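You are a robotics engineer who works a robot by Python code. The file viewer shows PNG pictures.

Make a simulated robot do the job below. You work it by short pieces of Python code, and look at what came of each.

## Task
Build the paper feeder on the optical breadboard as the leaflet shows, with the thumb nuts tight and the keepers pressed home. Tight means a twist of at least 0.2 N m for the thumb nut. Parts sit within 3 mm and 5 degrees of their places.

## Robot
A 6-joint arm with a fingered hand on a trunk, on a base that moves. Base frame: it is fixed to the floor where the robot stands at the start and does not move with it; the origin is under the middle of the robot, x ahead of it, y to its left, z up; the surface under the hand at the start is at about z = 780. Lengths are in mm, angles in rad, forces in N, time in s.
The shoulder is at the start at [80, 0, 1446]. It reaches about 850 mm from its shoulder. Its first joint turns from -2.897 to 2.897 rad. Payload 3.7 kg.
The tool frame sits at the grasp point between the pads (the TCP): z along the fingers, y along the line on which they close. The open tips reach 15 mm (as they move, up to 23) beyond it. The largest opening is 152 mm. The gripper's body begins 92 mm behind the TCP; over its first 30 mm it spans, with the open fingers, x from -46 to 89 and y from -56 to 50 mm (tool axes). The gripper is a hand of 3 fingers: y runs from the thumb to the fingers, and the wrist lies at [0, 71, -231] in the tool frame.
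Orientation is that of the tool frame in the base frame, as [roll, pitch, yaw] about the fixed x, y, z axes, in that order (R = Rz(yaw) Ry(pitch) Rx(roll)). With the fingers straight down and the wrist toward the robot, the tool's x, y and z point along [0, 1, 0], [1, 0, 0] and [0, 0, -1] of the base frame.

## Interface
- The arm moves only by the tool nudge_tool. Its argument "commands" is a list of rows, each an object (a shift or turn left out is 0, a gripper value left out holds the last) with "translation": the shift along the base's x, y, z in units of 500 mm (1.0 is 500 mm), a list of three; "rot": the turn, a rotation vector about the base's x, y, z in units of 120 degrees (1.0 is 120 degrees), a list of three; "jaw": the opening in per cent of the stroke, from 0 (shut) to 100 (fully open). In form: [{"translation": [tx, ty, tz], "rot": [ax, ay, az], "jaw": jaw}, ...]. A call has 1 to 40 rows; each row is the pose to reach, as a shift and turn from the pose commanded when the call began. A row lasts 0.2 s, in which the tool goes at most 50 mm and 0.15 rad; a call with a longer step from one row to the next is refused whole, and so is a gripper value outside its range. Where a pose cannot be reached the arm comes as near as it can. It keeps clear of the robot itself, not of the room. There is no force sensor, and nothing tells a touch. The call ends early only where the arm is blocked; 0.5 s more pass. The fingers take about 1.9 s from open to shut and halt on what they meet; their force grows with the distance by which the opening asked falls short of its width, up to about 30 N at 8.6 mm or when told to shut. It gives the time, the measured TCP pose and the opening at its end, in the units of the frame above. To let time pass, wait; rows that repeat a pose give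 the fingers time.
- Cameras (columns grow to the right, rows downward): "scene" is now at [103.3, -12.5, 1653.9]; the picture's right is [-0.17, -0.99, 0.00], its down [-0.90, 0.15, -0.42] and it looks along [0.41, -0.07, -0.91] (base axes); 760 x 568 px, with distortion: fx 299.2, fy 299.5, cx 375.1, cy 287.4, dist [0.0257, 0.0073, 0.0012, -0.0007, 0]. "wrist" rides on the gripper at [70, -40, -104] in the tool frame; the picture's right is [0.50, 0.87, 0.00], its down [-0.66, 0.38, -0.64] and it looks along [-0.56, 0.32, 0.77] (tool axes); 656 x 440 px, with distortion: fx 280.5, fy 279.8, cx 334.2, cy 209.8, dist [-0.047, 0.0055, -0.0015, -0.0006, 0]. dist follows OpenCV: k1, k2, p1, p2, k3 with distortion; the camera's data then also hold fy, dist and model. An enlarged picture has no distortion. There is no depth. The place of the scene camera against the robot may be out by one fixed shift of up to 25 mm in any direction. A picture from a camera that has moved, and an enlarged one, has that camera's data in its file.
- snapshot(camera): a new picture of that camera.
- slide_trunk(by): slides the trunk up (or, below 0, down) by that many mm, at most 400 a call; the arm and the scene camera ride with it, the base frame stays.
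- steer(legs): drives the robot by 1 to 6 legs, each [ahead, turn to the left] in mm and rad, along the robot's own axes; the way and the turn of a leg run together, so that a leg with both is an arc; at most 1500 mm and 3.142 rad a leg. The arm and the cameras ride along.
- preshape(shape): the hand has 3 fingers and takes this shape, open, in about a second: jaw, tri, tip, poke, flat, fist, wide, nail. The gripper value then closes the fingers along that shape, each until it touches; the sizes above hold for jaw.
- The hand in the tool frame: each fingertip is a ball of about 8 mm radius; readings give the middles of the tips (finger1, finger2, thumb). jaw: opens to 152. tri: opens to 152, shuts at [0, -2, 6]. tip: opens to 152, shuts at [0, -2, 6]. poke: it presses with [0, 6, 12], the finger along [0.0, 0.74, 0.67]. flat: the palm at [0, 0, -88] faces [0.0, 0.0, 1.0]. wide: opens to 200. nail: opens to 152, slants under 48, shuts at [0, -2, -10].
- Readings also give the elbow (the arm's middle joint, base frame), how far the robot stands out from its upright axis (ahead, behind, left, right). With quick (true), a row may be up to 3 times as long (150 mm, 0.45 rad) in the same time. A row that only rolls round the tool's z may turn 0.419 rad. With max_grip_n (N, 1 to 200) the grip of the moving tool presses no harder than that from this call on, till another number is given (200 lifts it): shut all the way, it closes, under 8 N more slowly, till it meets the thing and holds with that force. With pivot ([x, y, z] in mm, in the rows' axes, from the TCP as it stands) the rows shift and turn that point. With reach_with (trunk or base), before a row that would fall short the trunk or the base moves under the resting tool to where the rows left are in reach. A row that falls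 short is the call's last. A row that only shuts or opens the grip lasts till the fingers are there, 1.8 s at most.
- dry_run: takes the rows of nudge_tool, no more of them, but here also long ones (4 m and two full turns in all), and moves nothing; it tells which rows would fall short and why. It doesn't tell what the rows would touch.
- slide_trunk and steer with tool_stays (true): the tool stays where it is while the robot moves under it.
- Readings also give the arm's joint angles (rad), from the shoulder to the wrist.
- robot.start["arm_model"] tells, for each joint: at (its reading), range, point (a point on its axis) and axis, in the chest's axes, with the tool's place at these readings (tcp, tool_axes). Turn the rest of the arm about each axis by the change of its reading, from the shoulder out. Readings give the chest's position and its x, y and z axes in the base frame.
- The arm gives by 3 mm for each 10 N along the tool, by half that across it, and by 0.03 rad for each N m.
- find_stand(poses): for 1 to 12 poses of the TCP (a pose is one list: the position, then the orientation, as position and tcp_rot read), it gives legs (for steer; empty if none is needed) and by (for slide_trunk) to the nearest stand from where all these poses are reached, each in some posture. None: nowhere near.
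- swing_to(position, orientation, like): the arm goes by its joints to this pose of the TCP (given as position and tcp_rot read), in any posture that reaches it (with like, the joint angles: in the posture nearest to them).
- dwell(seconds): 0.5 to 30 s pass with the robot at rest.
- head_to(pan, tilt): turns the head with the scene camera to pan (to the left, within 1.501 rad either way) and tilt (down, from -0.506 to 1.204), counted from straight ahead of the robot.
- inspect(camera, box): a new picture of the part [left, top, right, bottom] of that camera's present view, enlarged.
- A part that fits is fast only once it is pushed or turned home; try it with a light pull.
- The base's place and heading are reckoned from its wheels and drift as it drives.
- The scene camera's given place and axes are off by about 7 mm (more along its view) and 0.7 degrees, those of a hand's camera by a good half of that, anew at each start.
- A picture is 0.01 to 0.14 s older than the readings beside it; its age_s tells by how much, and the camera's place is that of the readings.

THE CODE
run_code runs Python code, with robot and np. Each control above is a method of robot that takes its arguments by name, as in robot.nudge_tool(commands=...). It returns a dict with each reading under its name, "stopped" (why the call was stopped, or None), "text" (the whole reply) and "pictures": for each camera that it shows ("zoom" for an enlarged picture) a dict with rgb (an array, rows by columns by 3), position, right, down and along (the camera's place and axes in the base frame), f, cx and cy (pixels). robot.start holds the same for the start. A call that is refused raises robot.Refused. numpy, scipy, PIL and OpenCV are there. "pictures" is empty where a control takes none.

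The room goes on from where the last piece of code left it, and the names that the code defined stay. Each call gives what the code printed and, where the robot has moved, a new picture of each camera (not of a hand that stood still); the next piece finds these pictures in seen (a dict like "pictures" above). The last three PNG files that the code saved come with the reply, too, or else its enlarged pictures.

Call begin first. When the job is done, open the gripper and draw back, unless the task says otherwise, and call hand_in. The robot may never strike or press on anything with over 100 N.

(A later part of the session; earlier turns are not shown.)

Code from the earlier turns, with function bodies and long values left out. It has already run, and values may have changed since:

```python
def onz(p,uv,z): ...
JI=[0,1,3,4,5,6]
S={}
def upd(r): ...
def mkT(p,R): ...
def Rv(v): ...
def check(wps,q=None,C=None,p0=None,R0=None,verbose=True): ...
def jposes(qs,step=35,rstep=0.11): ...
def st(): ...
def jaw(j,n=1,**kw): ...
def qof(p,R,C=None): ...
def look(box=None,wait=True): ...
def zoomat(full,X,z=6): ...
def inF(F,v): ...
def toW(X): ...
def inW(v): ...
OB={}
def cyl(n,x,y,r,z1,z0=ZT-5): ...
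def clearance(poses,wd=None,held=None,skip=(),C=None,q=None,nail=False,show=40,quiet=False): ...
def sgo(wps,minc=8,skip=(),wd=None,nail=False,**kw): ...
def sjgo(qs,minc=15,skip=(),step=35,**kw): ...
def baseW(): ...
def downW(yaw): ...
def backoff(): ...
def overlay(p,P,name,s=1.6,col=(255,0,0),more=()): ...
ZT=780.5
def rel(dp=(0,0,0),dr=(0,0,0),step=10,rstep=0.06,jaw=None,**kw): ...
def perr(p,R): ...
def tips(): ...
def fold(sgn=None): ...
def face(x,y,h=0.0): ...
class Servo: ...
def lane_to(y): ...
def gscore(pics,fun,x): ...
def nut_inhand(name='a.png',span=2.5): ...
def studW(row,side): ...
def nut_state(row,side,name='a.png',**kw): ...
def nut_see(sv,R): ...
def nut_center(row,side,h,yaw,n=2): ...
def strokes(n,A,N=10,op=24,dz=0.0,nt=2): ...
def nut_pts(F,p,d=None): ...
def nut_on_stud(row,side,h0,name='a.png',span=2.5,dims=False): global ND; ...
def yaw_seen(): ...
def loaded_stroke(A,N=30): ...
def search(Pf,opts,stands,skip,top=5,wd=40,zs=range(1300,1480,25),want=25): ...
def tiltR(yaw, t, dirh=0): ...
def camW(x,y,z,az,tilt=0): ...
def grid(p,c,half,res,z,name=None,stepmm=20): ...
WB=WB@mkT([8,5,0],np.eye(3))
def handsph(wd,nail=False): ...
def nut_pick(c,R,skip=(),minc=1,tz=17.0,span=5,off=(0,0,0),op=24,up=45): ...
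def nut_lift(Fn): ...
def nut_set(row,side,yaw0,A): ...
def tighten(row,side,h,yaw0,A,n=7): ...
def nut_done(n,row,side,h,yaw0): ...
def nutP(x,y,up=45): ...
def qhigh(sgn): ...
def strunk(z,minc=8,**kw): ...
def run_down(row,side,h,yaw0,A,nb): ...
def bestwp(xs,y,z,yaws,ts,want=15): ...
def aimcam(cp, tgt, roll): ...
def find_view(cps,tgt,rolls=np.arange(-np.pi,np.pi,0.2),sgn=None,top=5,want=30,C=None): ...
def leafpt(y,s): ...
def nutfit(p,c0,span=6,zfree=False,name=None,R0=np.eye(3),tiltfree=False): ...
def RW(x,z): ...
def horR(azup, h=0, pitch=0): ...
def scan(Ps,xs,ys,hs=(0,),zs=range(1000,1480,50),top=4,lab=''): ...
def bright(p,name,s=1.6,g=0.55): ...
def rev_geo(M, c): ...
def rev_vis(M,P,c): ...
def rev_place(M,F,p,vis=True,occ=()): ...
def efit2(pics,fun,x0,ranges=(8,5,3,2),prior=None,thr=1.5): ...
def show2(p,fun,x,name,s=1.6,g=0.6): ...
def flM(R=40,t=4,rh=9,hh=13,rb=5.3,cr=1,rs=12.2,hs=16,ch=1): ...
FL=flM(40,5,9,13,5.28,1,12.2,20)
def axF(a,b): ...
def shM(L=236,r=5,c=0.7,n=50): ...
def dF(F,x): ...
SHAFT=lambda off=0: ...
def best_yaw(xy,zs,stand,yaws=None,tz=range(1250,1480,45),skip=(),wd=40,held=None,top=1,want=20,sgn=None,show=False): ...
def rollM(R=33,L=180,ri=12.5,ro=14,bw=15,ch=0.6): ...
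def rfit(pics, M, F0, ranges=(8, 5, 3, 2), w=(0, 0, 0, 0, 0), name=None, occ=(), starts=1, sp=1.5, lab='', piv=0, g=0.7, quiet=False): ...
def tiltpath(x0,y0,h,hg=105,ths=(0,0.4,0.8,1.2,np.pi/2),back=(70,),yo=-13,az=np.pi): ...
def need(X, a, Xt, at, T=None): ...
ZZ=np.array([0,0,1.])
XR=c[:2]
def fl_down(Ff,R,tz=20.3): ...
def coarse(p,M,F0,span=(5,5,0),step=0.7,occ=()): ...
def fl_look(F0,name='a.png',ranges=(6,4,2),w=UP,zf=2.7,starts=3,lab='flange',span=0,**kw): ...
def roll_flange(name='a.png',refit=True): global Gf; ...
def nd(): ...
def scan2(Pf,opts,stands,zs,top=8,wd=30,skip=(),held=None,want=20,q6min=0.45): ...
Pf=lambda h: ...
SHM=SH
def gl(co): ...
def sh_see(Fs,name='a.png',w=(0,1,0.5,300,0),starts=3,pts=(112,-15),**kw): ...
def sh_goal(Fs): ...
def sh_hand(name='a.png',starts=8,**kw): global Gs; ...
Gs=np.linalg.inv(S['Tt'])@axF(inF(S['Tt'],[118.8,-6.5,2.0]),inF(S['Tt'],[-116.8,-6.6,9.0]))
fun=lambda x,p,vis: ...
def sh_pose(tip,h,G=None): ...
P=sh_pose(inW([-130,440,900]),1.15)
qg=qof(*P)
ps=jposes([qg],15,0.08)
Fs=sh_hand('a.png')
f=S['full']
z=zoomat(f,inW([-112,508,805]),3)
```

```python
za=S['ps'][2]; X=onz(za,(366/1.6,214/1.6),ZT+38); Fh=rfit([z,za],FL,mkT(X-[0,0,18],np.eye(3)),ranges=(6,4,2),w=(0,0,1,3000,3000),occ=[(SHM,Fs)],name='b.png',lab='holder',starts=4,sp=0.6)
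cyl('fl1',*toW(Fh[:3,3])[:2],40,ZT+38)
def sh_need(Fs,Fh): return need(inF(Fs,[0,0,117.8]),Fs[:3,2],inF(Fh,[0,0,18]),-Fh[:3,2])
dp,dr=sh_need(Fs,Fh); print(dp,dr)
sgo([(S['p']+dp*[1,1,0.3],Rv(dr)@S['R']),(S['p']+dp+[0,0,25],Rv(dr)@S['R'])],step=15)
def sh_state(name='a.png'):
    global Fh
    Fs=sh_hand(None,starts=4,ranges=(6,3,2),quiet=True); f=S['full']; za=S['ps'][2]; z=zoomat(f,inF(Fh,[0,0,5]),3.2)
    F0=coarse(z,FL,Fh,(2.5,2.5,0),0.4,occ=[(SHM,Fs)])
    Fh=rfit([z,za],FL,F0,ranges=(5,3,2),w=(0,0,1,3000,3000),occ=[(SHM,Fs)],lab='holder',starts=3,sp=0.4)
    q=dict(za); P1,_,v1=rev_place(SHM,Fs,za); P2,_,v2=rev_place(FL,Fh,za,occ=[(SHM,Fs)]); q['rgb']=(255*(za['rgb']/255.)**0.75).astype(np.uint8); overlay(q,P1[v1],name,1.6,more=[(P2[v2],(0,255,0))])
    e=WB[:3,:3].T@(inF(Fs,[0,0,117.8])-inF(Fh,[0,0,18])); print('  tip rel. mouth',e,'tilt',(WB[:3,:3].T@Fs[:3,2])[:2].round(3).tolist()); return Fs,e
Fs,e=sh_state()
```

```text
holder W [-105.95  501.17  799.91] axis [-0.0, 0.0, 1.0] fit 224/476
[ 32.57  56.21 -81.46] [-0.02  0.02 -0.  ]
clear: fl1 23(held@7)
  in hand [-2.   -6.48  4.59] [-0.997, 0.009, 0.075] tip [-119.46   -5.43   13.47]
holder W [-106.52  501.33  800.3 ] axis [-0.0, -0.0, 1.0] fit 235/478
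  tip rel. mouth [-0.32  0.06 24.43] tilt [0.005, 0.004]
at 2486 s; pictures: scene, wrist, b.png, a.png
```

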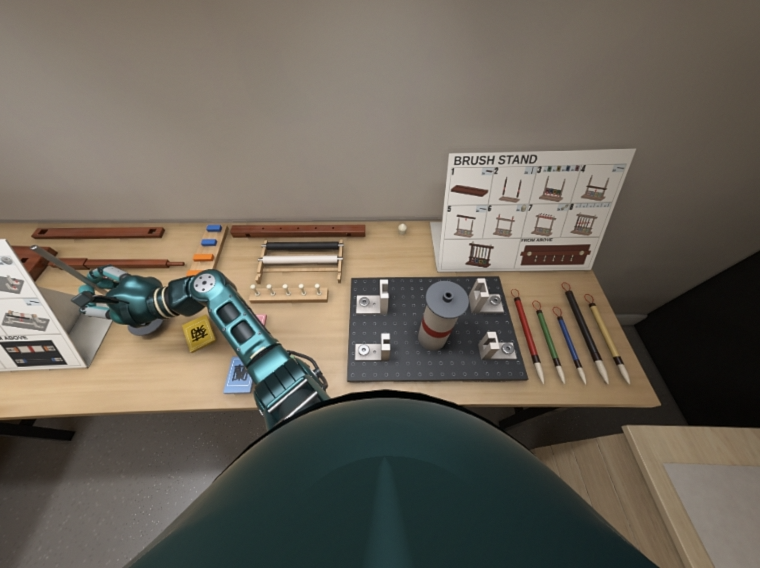

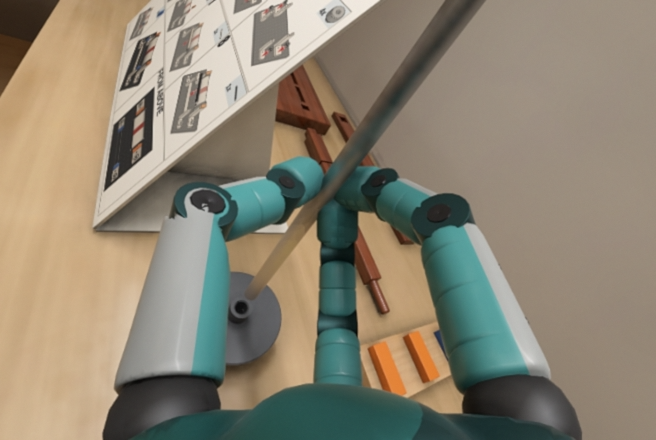

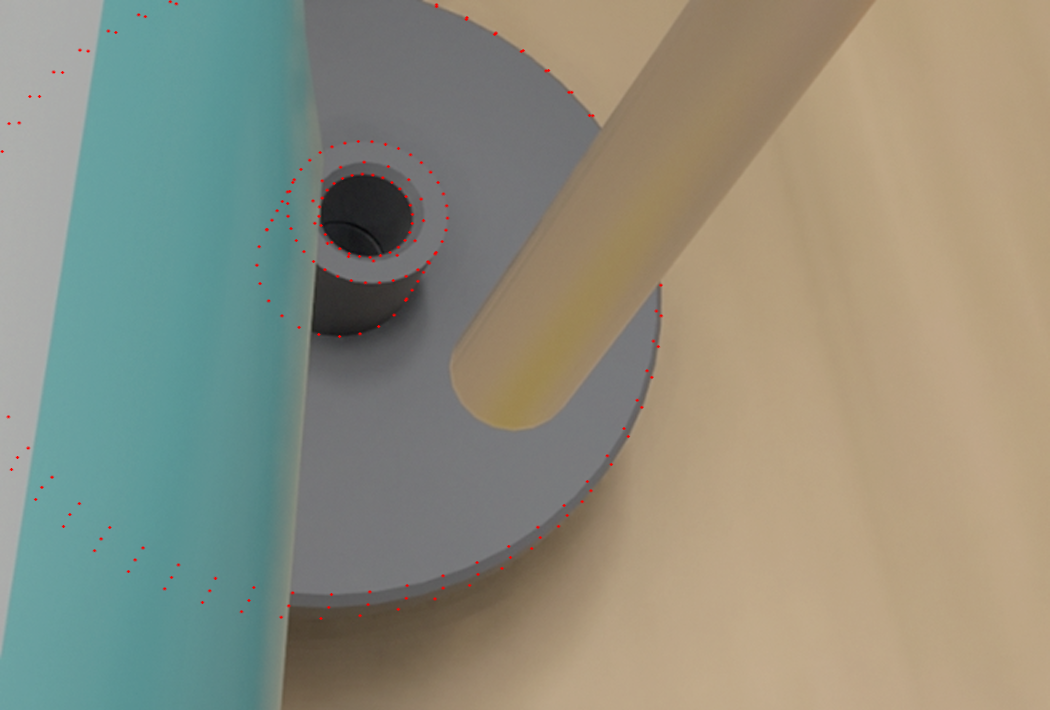

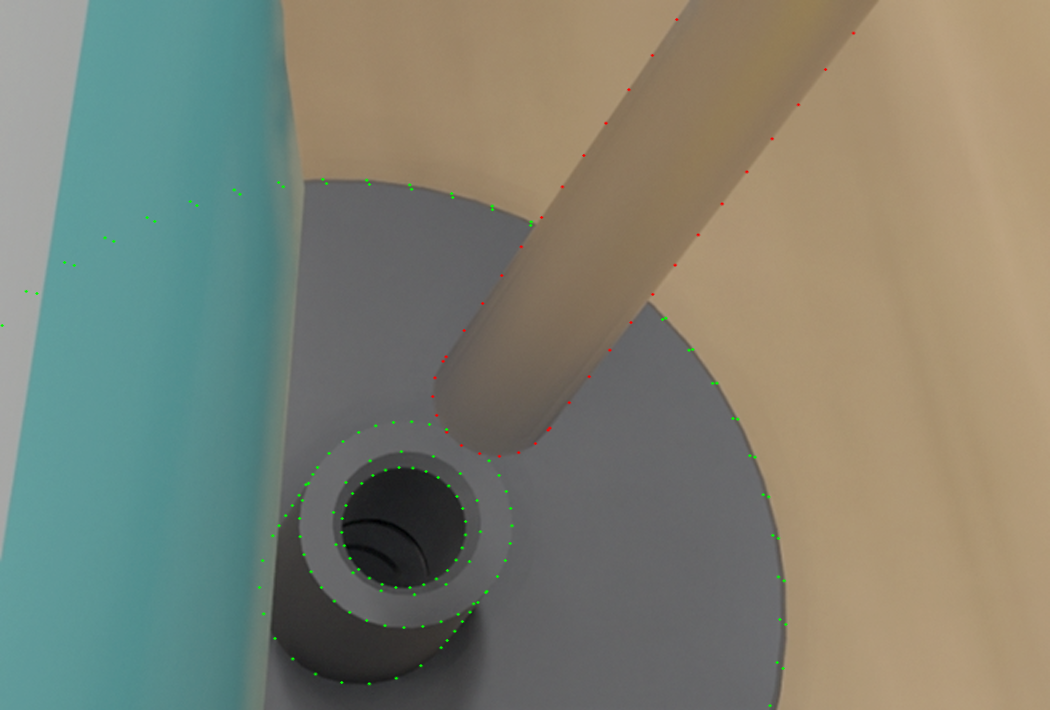

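```python
sv=Servo(); dp,dr=sh_need(Fs,Fh); sv.see(*need(inF(Fs,[0,0,117.8]),Fs[:3,2],inF(Fh,[0,0,18]),Fs[:3,2]))
for h in (9,4):
    sv.move([0,0,h],step=4); Fs,e=sh_state('b.png'); sv.see(*need(inF(Fs,[0,0,117.8]),Fs[:3,2],inF(Fh,[0,0,18]),Fs[:3,2]))
sv.move([0,0,-3],step=1.5); Fs,e=sh_state('a.png')
```

```text
in hand [-1.86 -6.45  4.66] [-0.997, 0.008, 0.075] tip [-119.33   -5.45   13.44]
holder W [-106.74  501.93  800.37] axis [-0.0, -0.0, 1.0] fit 219/444
  tip rel. mouth [0.55 0.35 9.28] tilt [0.004, 0.004]
  in hand [-1.64 -6.47  4.55] [-0.997, 0.008, 0.075] tip [-119.11   -5.48   13.34]
holder W [-106.51  501.32  800.53] axis [-0.0, -0.0, 1.0] fit 212/438
  tip rel. mouth [ 0.31 -0.24  4.56] tilt [0.004, 0.004]
  in hand [-2.68 -6.53  4.52] [-0.997, 0.007, 0.074] tip [-120.15   -5.76   13.25]
holder W [-106.38  502.01  800.84] axis [-0.0, -0.0, 1.0] fit 209/434
  tip rel. mouth [ 0.5  -0.11 -3.48] tilt [0.002, 0.005]
at 2491 s; pictures: scene, wrist, b.png, a.png
```

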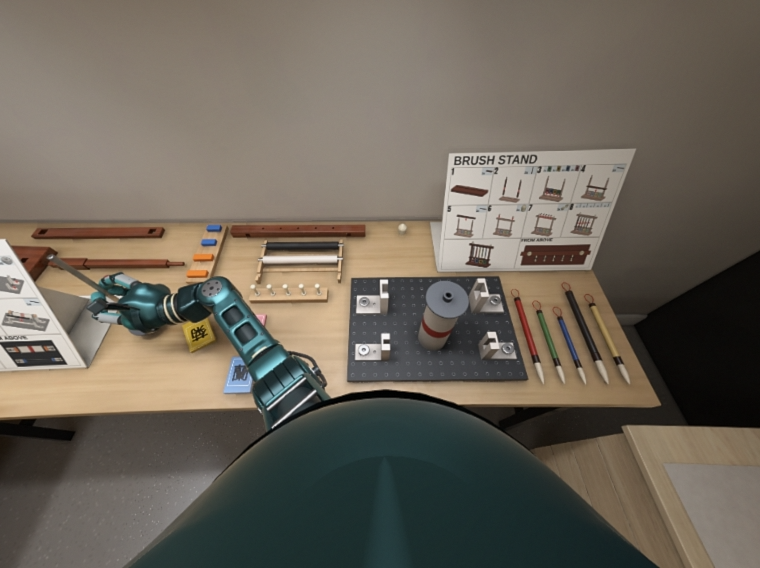

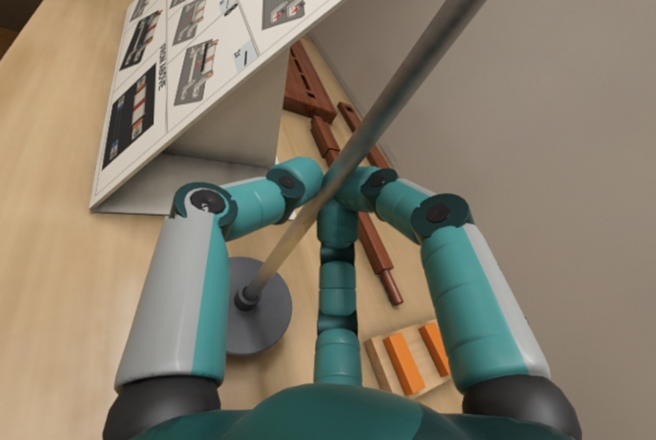

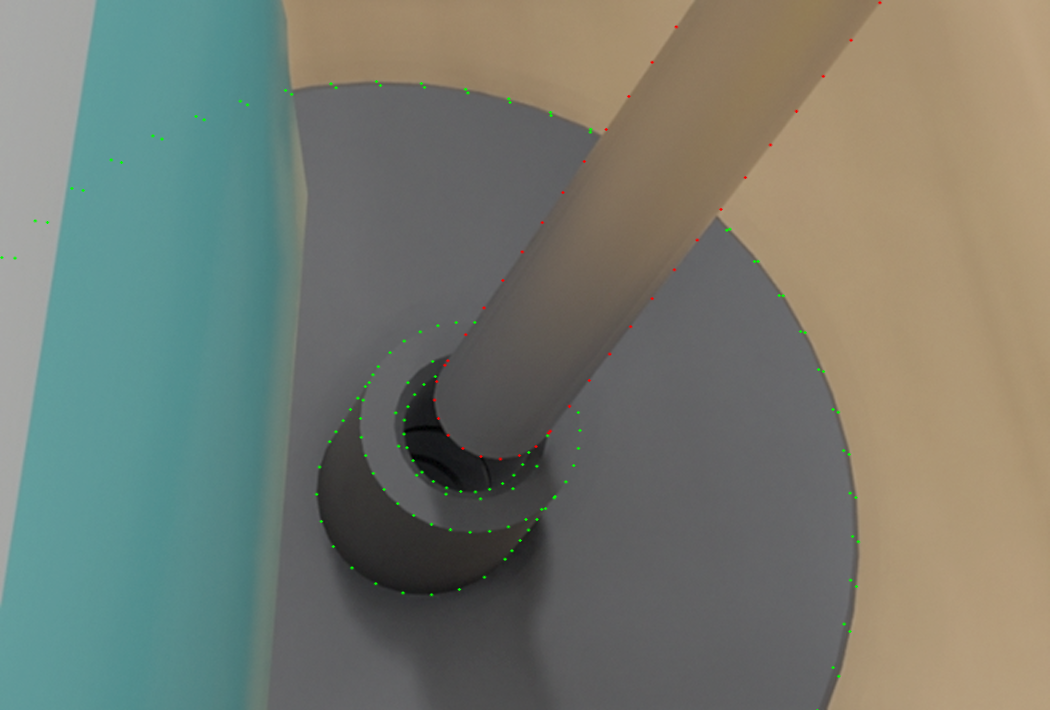

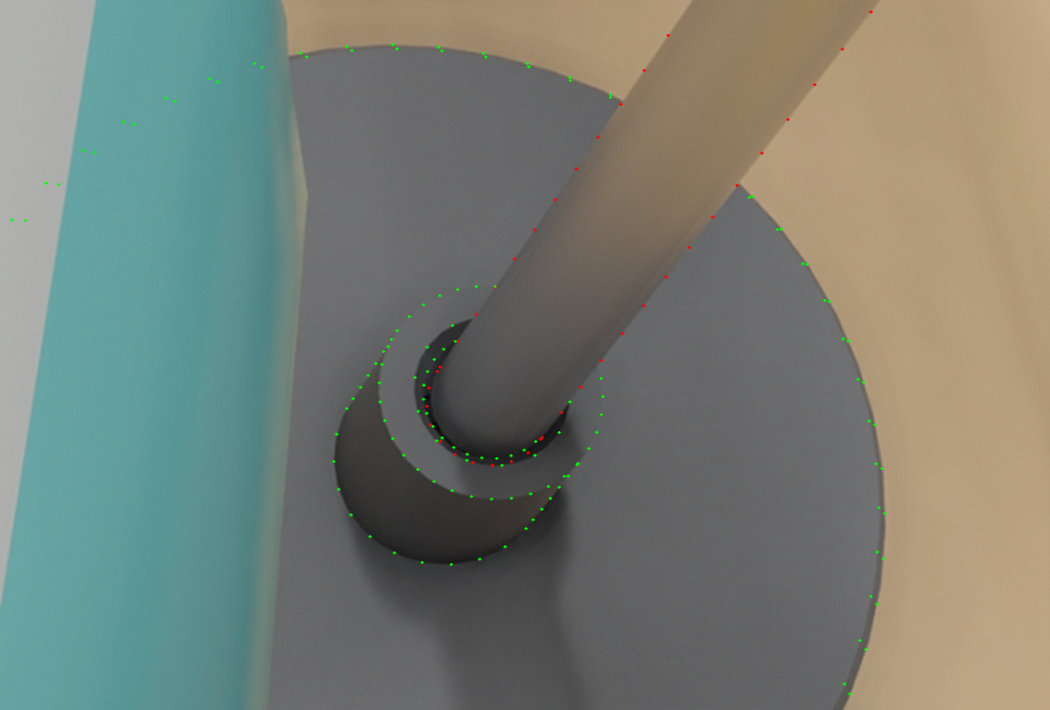

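```python
Gs0=Gs.copy(); Gs0[0,3]=-1.7
def holder_only(name='a.png'):
    global Fh
    f=look(); Fs=S['Tt']@Gs0; z=zoomat(f,inF(Fh,[0,0,8]),3); F0=coarse(z,FL,Fh,(2,2,0),0.4,occ=[(SHM,Fs)])
    Fh=rfit([z],FL,F0,ranges=(5,3,2),w=(0,0,0.5,30,30),occ=[(SHM,Fs)],lab='holder',starts=3,sp=0.4)
    q=dict(z); P1,_,v1=rev_place(SHM,Fs,z,occ=[(FL,Fh)]); P2,_,v2=rev_place(FL,Fh,z,occ=[(SHM,Fs)]); q['rgb']=(255*(z['rgb']/255.)**0.75).astype(np.uint8); overlay(q,P1[v1],name,1.6,more=[(P2[v2],(0,255,0))])
    print('  tip rel. mouth',WB[:3,:3].T@(inF(Fs,[0,0,117.8])-inF(Fh,[0,0,18])))
sv.move([0,0,-12],step=2); holder_only('b.png'); tips()
```

```text
holder W [-106.83  501.43  799.43] axis [-0.001, -0.001, 1.0] fit 128/218
  tip rel. mouth [  0.11   0.31 -11.21]
11.4 [[5.3, 3.2, 4.5], [-5.5, 2.9, 2.1], [0.2, -16.4, 5.8]]
at 2493 s; pictures: scene, wrist, b.png
```

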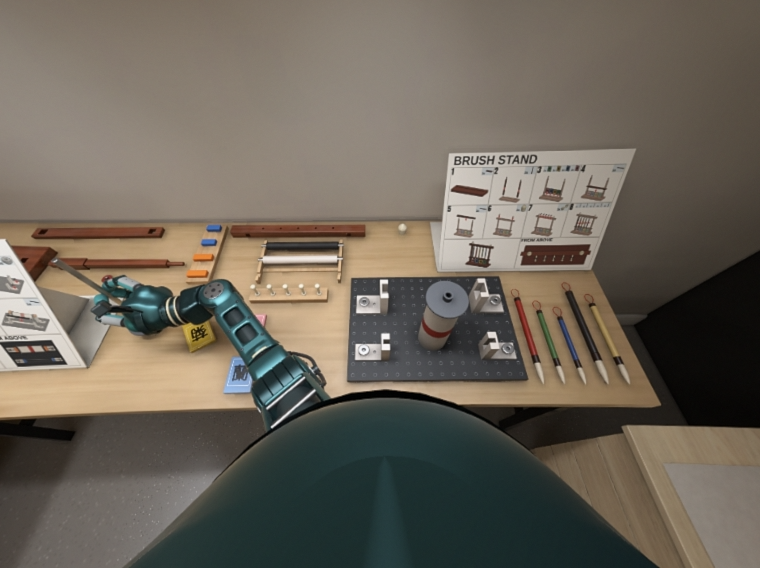

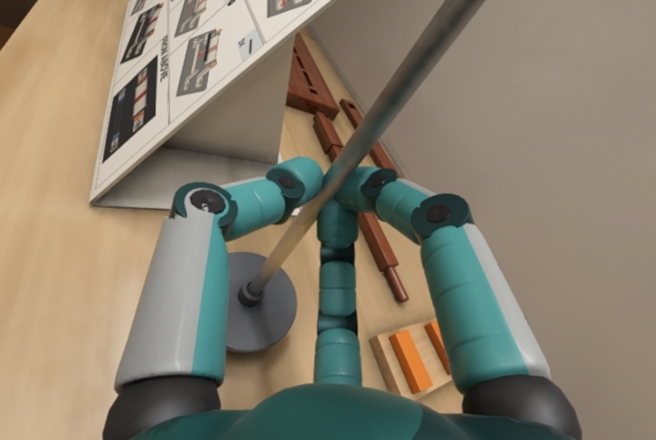

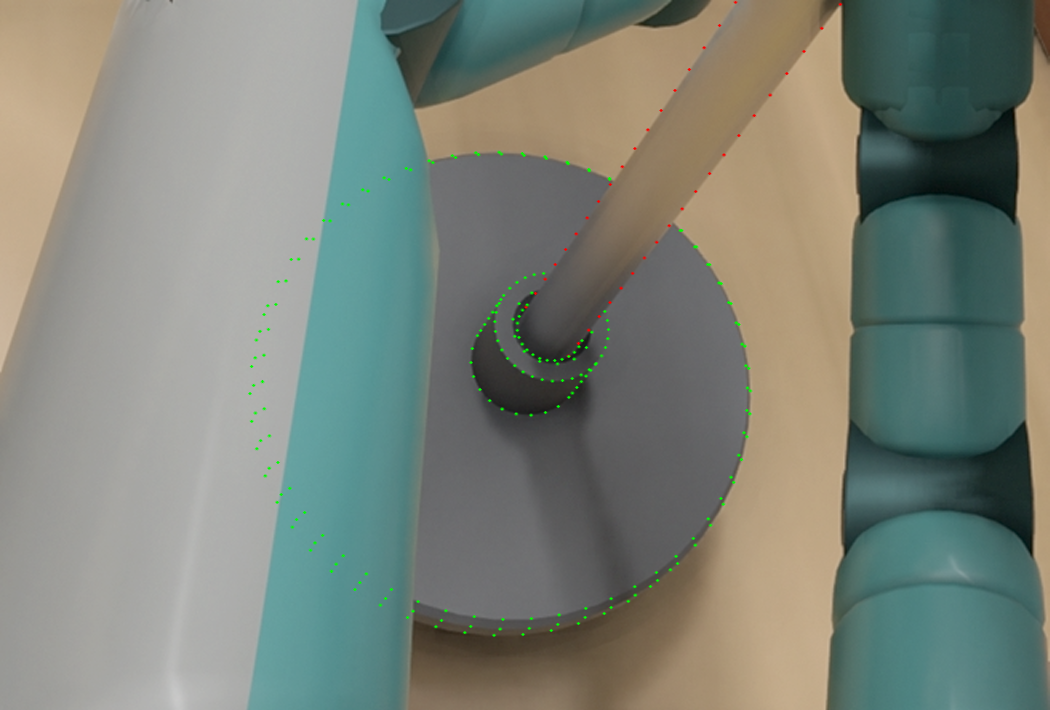

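```python
sv.move([0,0,-25],step=2.5); holder_only('b.png'); sv.move([0,0,-37],step=2.5); holder_only('b.png'); tips()
jaw(30); S['held']=None; upd(robot.dwell(seconds=1.0)); holder_only('a.png')
```

```text
holder W [-106.42  501.47  800.25] axis [-0.002, -0.0, 1.0] fit 130/209
  tip rel. mouth [ -0.15  -0.72 -24.43]
holder W [-107.05  501.68  800.16] axis [-0.002, -0.0, 1.0] fit 132/216
  tip rel. mouth [  0.52   0.37 -35.55]
11.4 [[5.3, 3.2, 4.5], [-5.5, 2.9, 2.1], [0.2, -16.4, 5.8]]
holder W [-106.96  501.82  800.57] axis [-0.002, -0.0, 1.0] fit 151/216
  tip rel. mouth [  0.42   0.27 -35.24]
at 2501 s; pictures: scene, wrist, b.png, a.png
```

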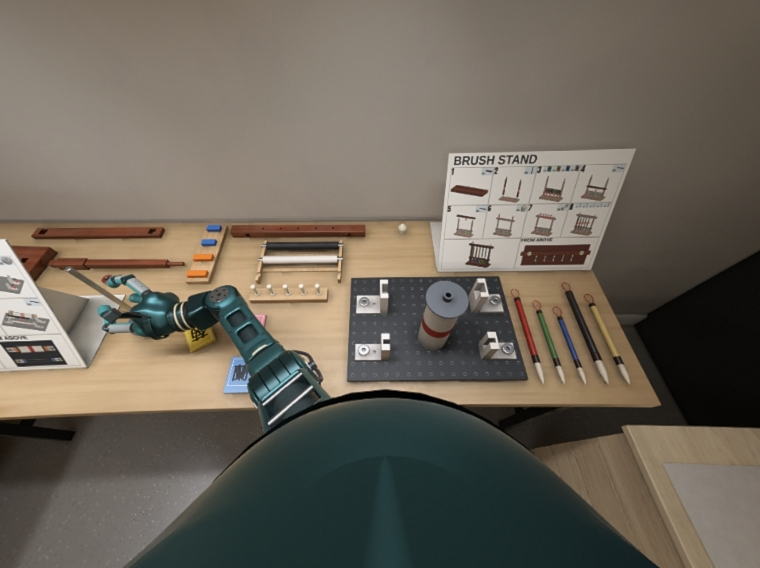

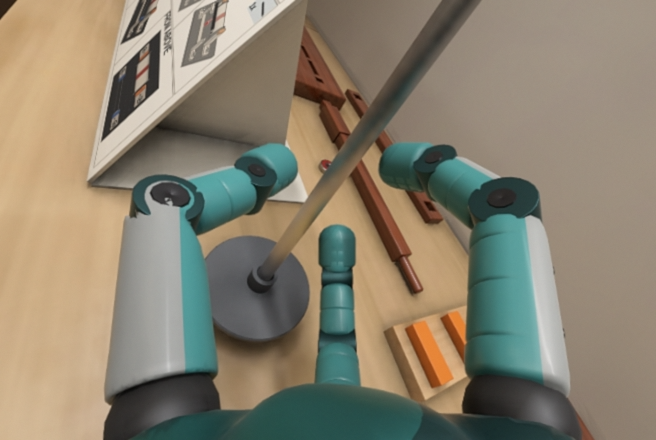

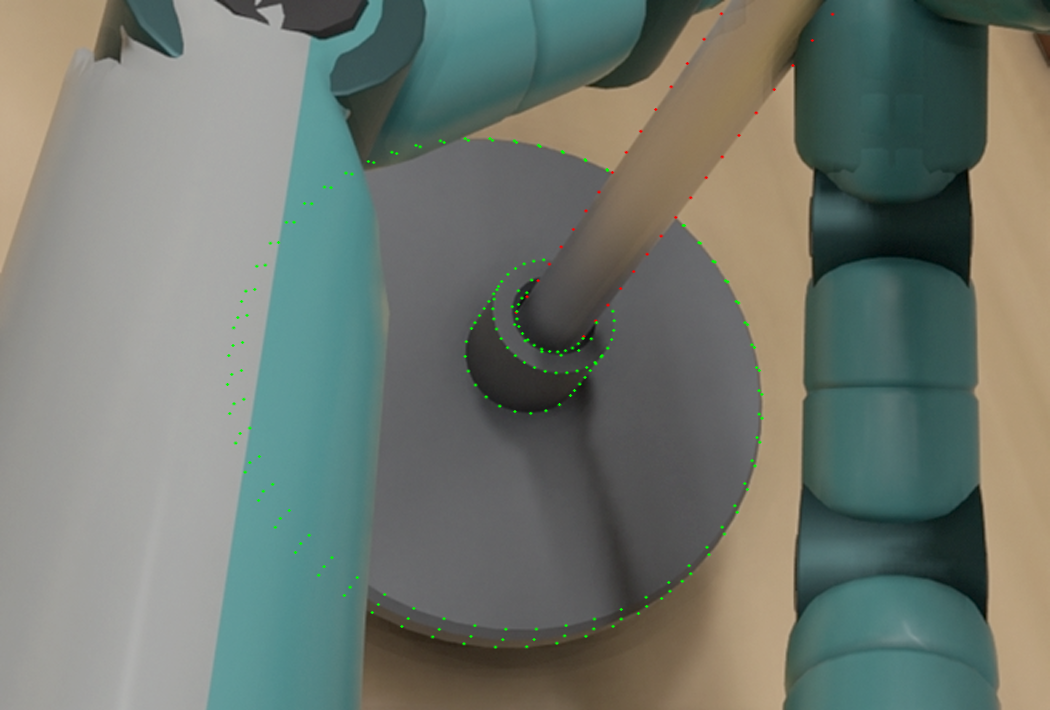

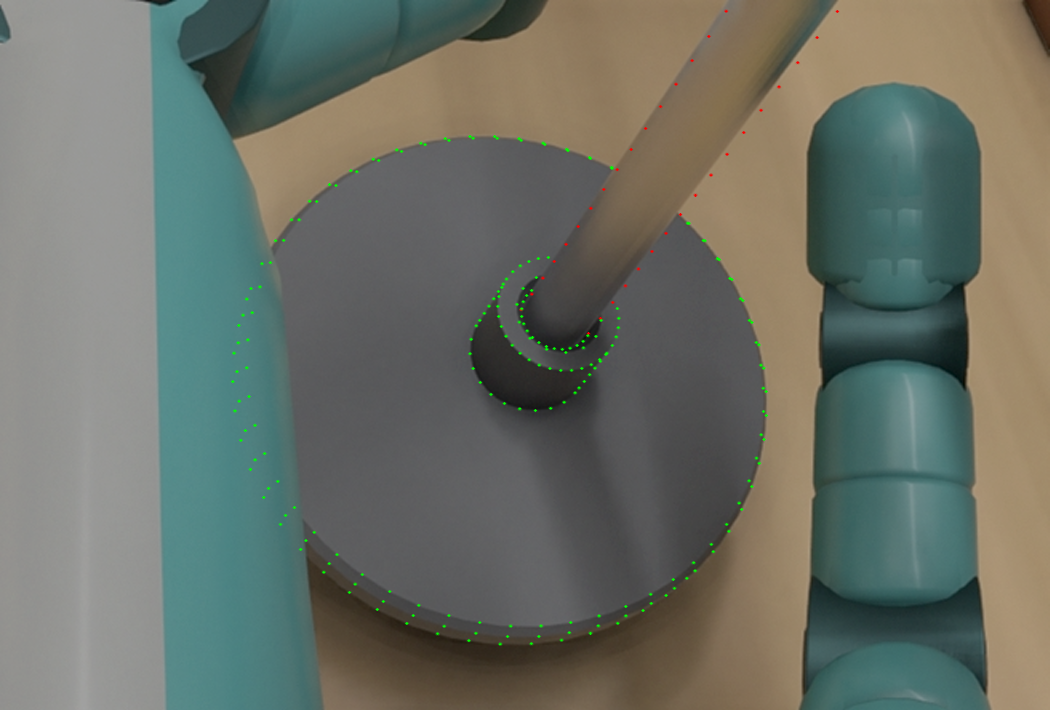

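```python
XH=toW(Fh[:3,3])[:2]; cyl('shaft',*XH,7,ZT+237)
d=S['R'][:,2]*[1,1,0]; sgo([(S['p']-45*d,S['R'])],minc=0); sgo([(S['p']-50*d+[0,0,60],S['R'])],minc=10); strunk(1400)
qg=qof(inW([-60,150,1050]),tiltR(2.6,.1)); clearance(jposes([qg],15,0.08),show=80); sjgo([qg],minc=25)
for stand in [(-600,250,0),(-620,200,0),(-640,150,0),(-660,120,0),(-560,280,0),(-630,280,0)]:
    print(stand,'coax',best_yaw(XR,(1012,1120,1226),stand,tz=(1476,),skip=['roll','flB'],top=2,sgn=1),'pick',best_yaw(XH,(993,1060,1140),stand,tz=(1476,),skip=['shaft'],top=2,sgn=1))
```

```text
clear: shaft 11(f10@0), fl1 38(f21@0)
clear: shaft 40(f10@0)
clear: shaft 65(f20@10)
clear: 
(-600, 250, 0) coax [(0.27, 149.0, 1.7, 1476.0), (0.23, 151.0, 1.5, 1476.0)] pick [(0.26, 54.0, -3.1, 1476.0), (0.25, 51.0, 3.1, 1476.0)]
(-620, 200, 0) coax [(0.19, 148.0, 1.9, 1476.0), (0.18, 149.0, 1.7, 1476.0)] pick [(0.35, 54.0, -3.1, 1476.0), (0.34, 51.0, 3.1, 1476.0)]
(-640, 150, 0) coax [(0.14, 148.0, 1.9, 1476.0), (0.11, 149.0, 1.7, 1476.0)] pick [(0.46, 51.0, 3.1, 1476.0), (0.45, 54.0, -3.1, 1476.0)]
(-660, 120, 0) coax [(0.14, 148.0, 2.1, 1476.0), (0.12, 148.0, 1.9, 1476.0)] pick [(0.19, 59.0, -2.9, 1476.0), (0.11, 59.0, -2.7, 1476.0)]
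(-560, 280, 0) coax [(0.25, 151.0, 1.5, 1476.0), (0.23, 149.0, 1.7, 1476.0)] pick [(0.16, 54.0, -3.1, 1476.0), (0.15, 51.0, 3.1, 1476.0)]
(-630, 280, 0) coax [(0.28, 149.0, 1.7, 1476.0), (0.19, 148.0, 1.9, 1476.0)] pick [(0.27, 51.0, 3.1, 1476.0), (0.24, 43.0, 2.9, 1476.0)]
at 2515 s; pictures: scene, wrist
```

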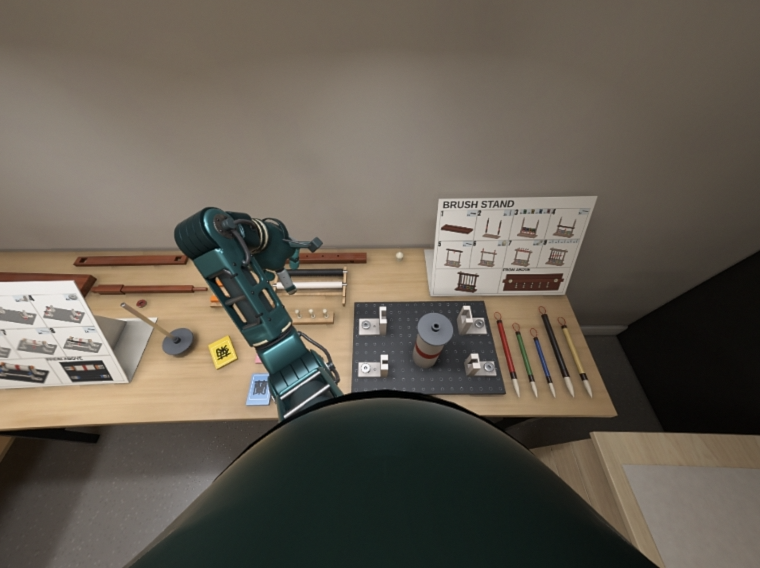

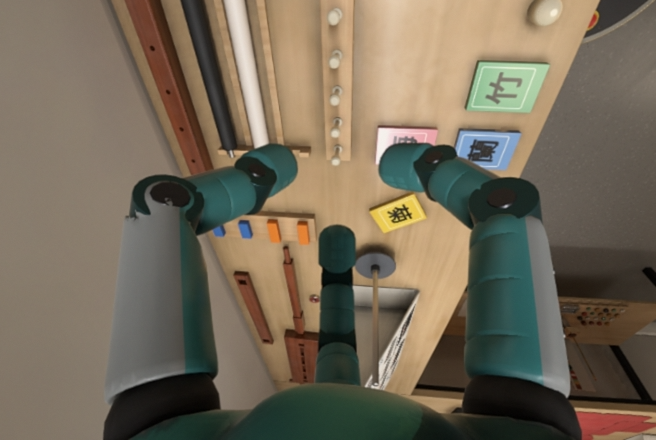

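```python
fold(1); backoff(); lane_to(245); face(-612,245)
stand=tuple(baseW())
print('coax',best_yaw(XR,(1012,1120,1226),stand,tz=(1476,),skip=['roll','flB'],top=2,sgn=1),'pick',best_yaw(XH,(993,1060,1140),stand,tz=(1476,),skip=['shaft'],top=3,sgn=1))
```

```text
clear: 
reloc: 485 of 2292, turn -0.0014, shift [  8.11 -10.75] at [-47. 177.] spread [148. 498.]
reloc: 548 of 2391, turn 0.0000, shift [-0.2   0.34] at [-50. 167.] spread [147. 506.]
base W [-611.02  249.67    0.01]
coax [(0.29, 149.0, 1.7, 1476.0), (0.25, 151.0, 1.5, 1476.0)] pick [(0.27, 51.0, 3.1, 1476.0), (0.26, 54.0, -3.1, 1476.0), (0.22, 43.0, 2.9, 1476.0)]
at 2534 s; pictures: scene, wrist
```

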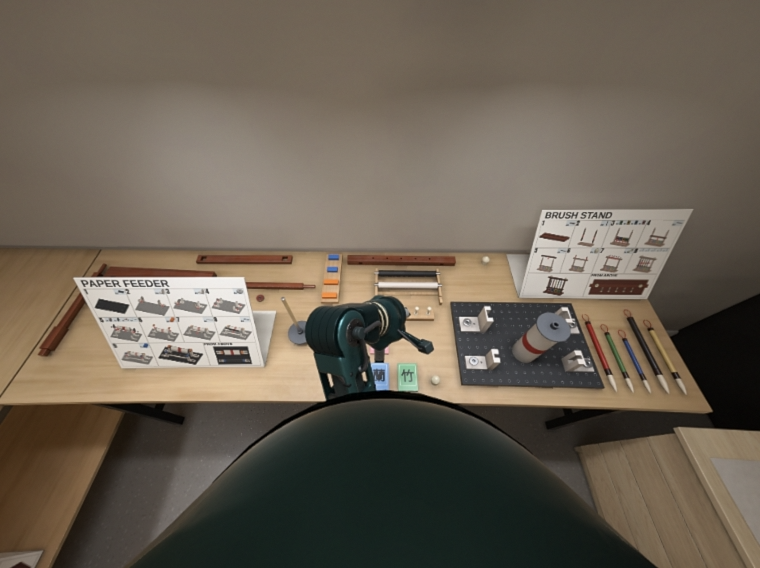

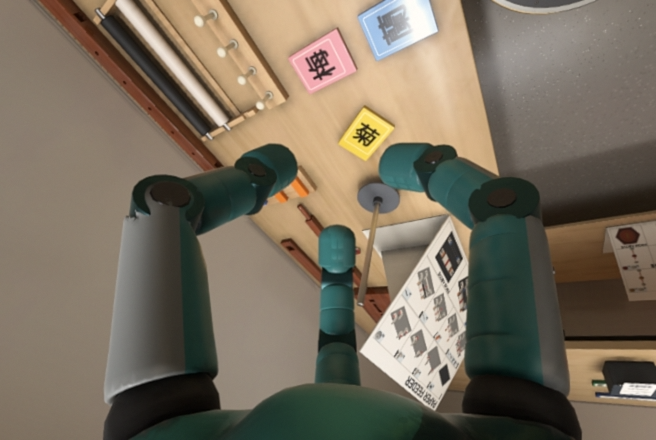

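```python
R=downW(3.0)
wps=[(inW([-130,400,1100]),tiltR(2.7,.12)),(inW([*XH,1075]),R)]; check(wps); sgo(wps,minc=20)
f=look(); F0=mkT(inW([*XH,ZT+20]),np.eye(3)); z=zoomat(f,inF(F0,[0,0,5]),4); F0=coarse(z,FL,F0,(6,6,0),0.7)
Fs=F0@mkT([0,0,97.8],np.eye(3)); Fh=rfit([z],FL,F0,w=(0,0,2,3000,3000),occ=[(SHM,Fs)],name='b.png',lab='holder',starts=4,sp=0.6)
Fs=Fh@mkT([0,0,97.8],np.eye(3)); zt=zoomat(f,inF(Fs,[0,0,110]),5); fun=lambda x,p,vis: rev_place(SHM,Fs,p,vis); show2(zt,fun,0,'a.png',g=0.9)
```

```text
wp [ 454.  -45. 1100.] q [-0.51  0.33  2.   -0.62 -1.73 -2.45] marg 0.13 elbow [ 169.  -74. 1166.] wrist [ 369.    0. 1321.]
wp [ 493.   52. 1075.] q [-0.62  0.52  1.61 -0.47 -1.58 -2.5 ] marg 0.29 elbow [ 211.  -35. 1198.] wrist [ 426.   74. 1306.]
margin 0.13 jump 0.06
clear: 
holder W [-109.27  502.3   799.83] axis [-0.0, 0.0, 1.0] fit 184/213
at 2536 s; pictures: scene, wrist, b.png, a.png
```

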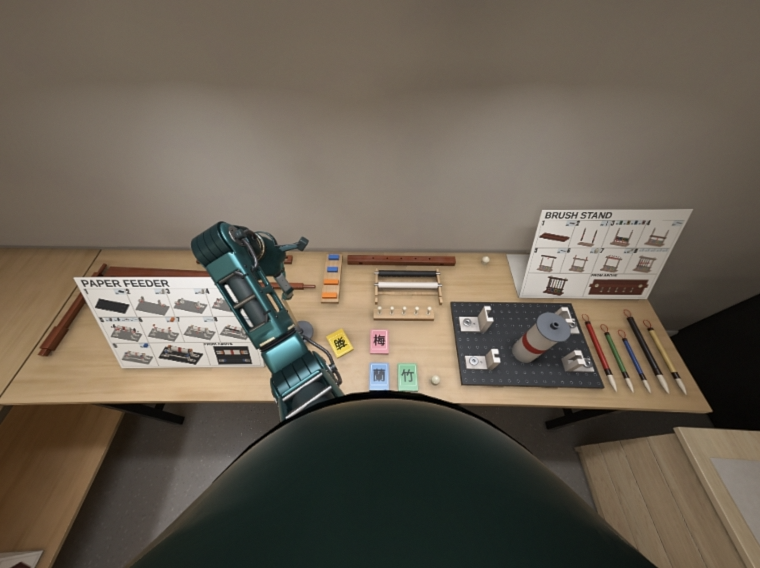

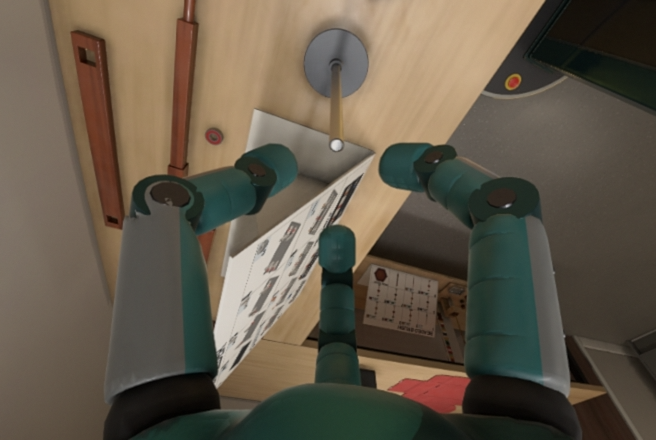

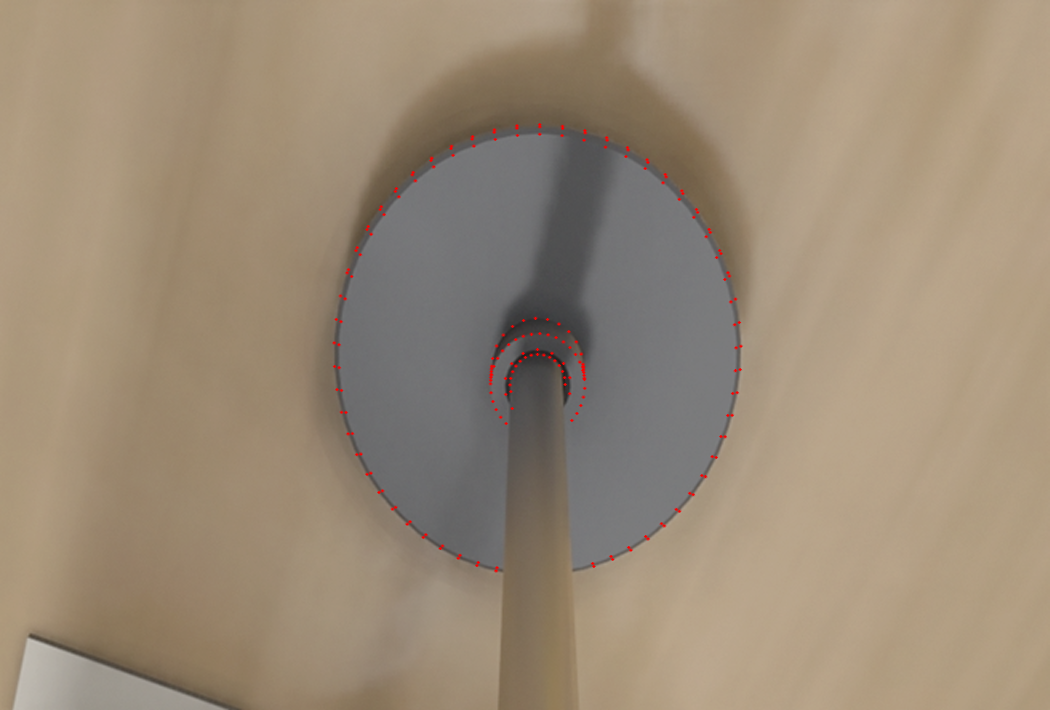

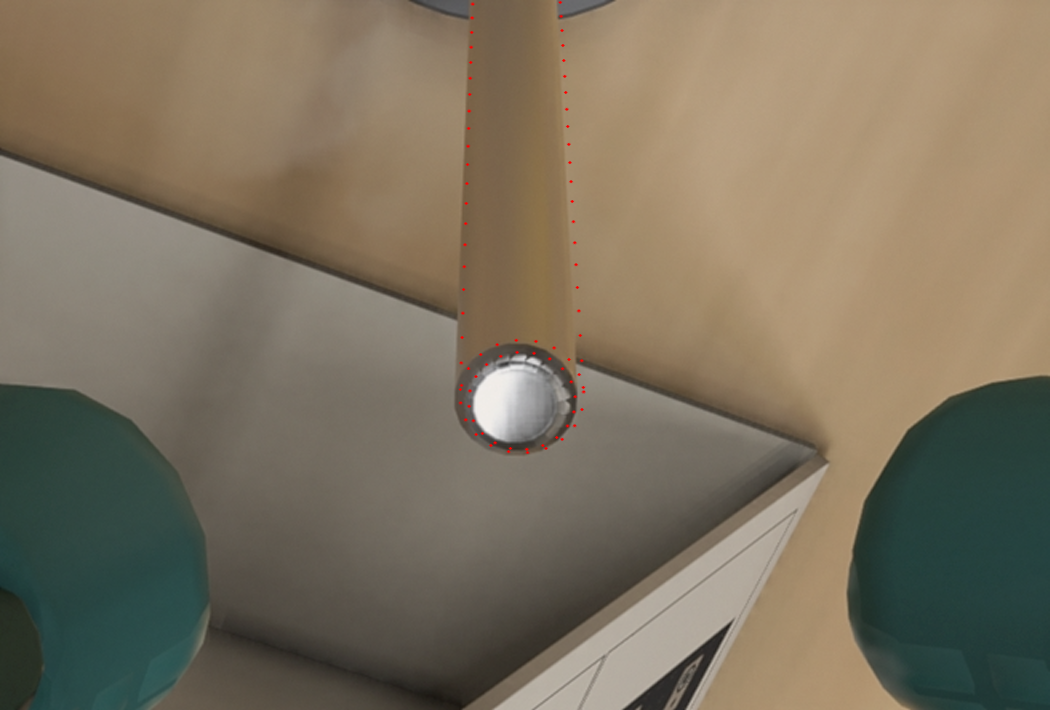

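```python
def top_see(Fs,name='a.png',w=(0,0,3,100,100),**kw):
    f=look(); zt=zoomat(f,inF(Fs,[0,0,105]),5); zl=zoomat(f,inF(Fs,[0,0,-20]),4)
    F0=coarse(zt,SHM,Fs,(2,2,0),0.3); return rfit([zl,zt],SHM,F0,ranges=(6,3,2),w=w,name=name,lab='shaft',g=0.9,starts=4,sp=0.4,piv=117.8,occ=kw.get('occ',()))
Fs=top_see(Fs,occ=[(FL,Fh)]); top=inF(Fs,[0,0,117.8]); jaw(20)
goal=lambda Fs: inF(Fs,[0,0,117.8-20])-R@[0,1.0,0]
rel(*perr(goal(Fs)+[0,0,45],R),step=12); Fs=top_see(Fs,occ=[(FL,Fh)]); sv=Servo(); sv.see(*perr(goal(Fs),R)); sv.move(step=8)
Fs=top_see(Fs,occ=[(FL,Fh)]); e=perr(goal(Fs),R); print(e)
if np.linalg.norm(e[0][:2])>1.0: sv.see(*e); sv.move(); Fs=top_see(Fs,occ=[(FL,Fh)]); print(perr(goal(Fs),R))
jaw(0,max_grip_n=12); tips(); Fs=top_see(Fs,'b.png',w=(0,0,3,10,10),occ=[(FL,Fh)]); Gs=np.linalg.inv(S['Tt'])@Fs; print(inF(Gs,[0,0,117.8]),inF(Gs,[0,0,-117.8]))
```

```text
shaft W [-109.74  503.44  895.32] axis [0.002, -0.001, 1.0] fit 155/260
shaft W [-108.89  503.04  896.52] axis [0.001, 0.001, 1.0] fit 134/254
shaft W [-108.74  503.08  896.52] axis [0.003, -0.004, 1.0] fit 87/254
(array([-0.26,  0.64,  0.27]), array([-0.  , -0.  , -0.01]))
7.6 [[9.9, 5.3, 5.1], [-8.0, 4.5, 6.1], [0.2, -11.1, 4.8]]
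shaft W [-107.92  502.07  896.47] axis [0.005, 0.002, 1.0] fit 77/252
[  0.06   0.58 -19.71] [  0.72   1.46 215.89]
at 2545 s; pictures: scene, wrist, a.png, b.png
```

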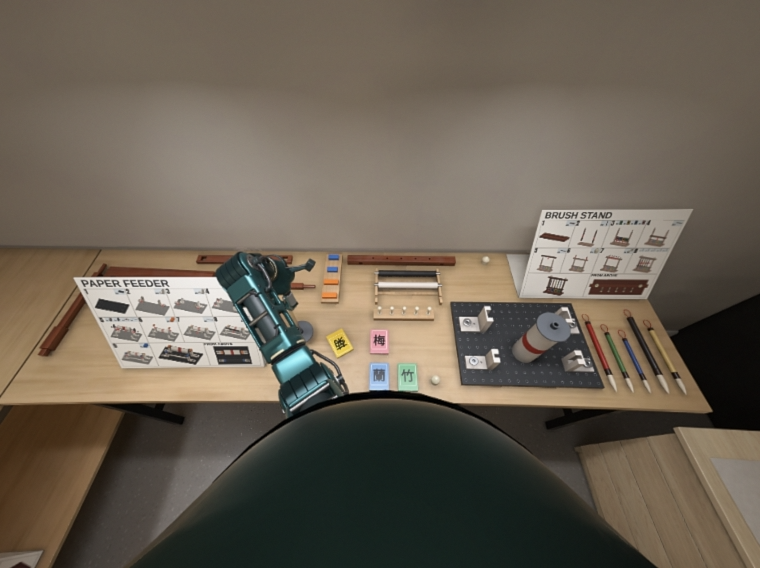

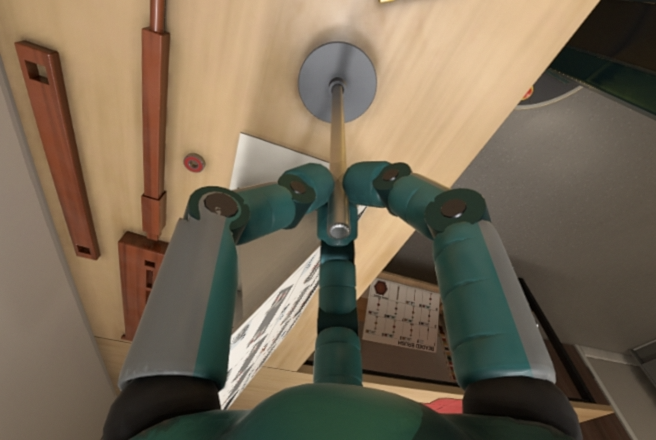

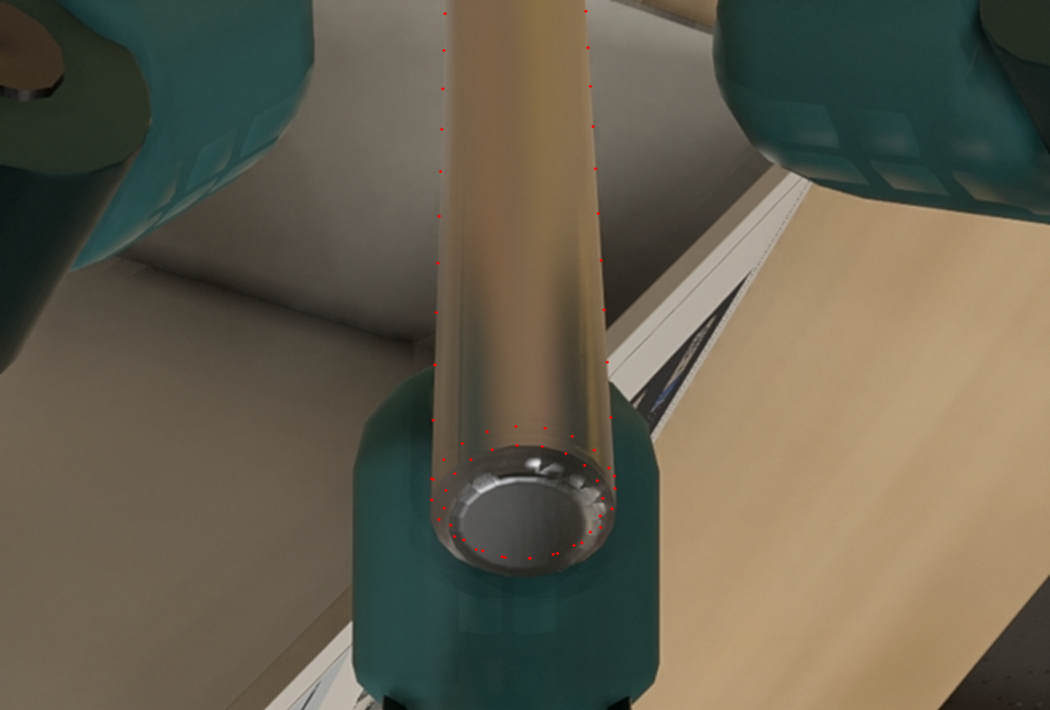

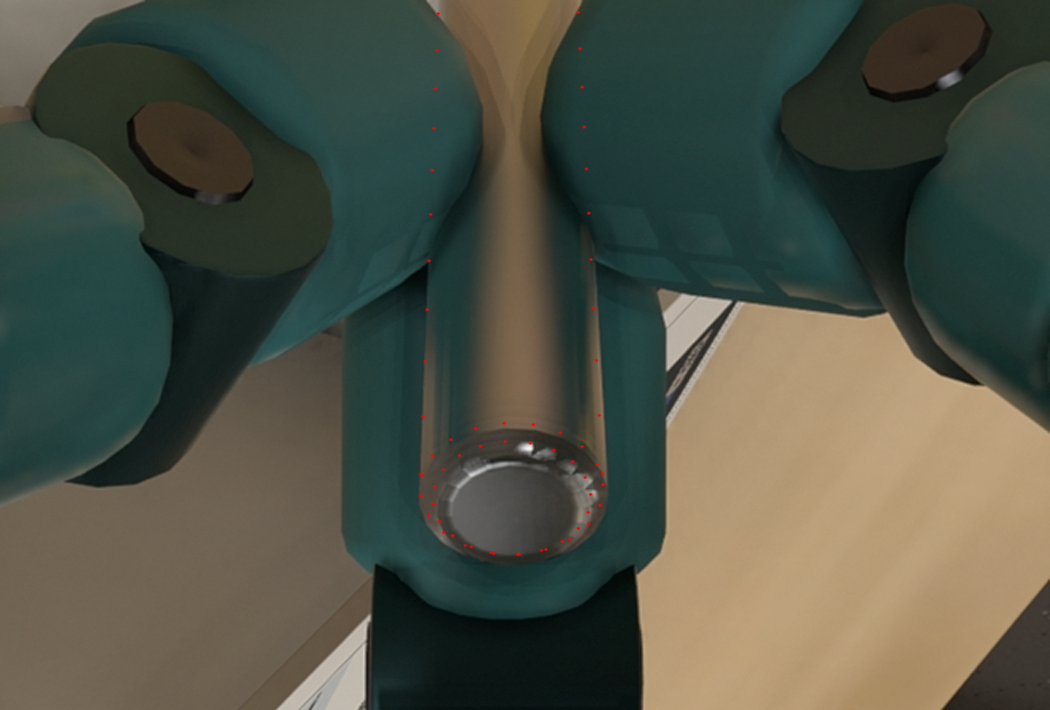

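```python
SHM=shM(236,5,1.1); Gs[2,3]-=1.5
def holder_chk(name='a.png'):
    f=look(); Fs=S['Tt']@Gs; z=zoomat(f,inF(Fh,[0,0,8]),4); return rfit([z],FL,Fh,ranges=(8,5,3,2),w=(0,0,0,10,10),occ=[(SHM,Fs)],lab='holder',starts=3,sp=0.4,name=name)
holder_chk(None); rel([0,0,12],step=2); F=holder_chk('b.png')
if F[2,3]<Fh[2,3]+3: rel([0,0,20],step=2.5); F=holder_chk('b.png')
if F[2,3]<Fh[2,3]+3: rel([0,0,22],step=3); F=holder_chk('a.png')
```

```text
holder W [-108.72  502.37  800.1 ] axis [0.001, -0.0, 1.0] fit 172/207
holder W [-108.98  502.61  800.11] axis [0.001, -0.0, 1.0] fit 167/202
holder W [-109.1   501.88  799.4 ] axis [0.0, -0.001, 1.0] fit 167/199
holder W [-108.8   501.68  799.27] axis [0.001, 0.002, 1.0] fit 185/216
at 2554 s; pictures: scene, wrist, b.png, a.png
```

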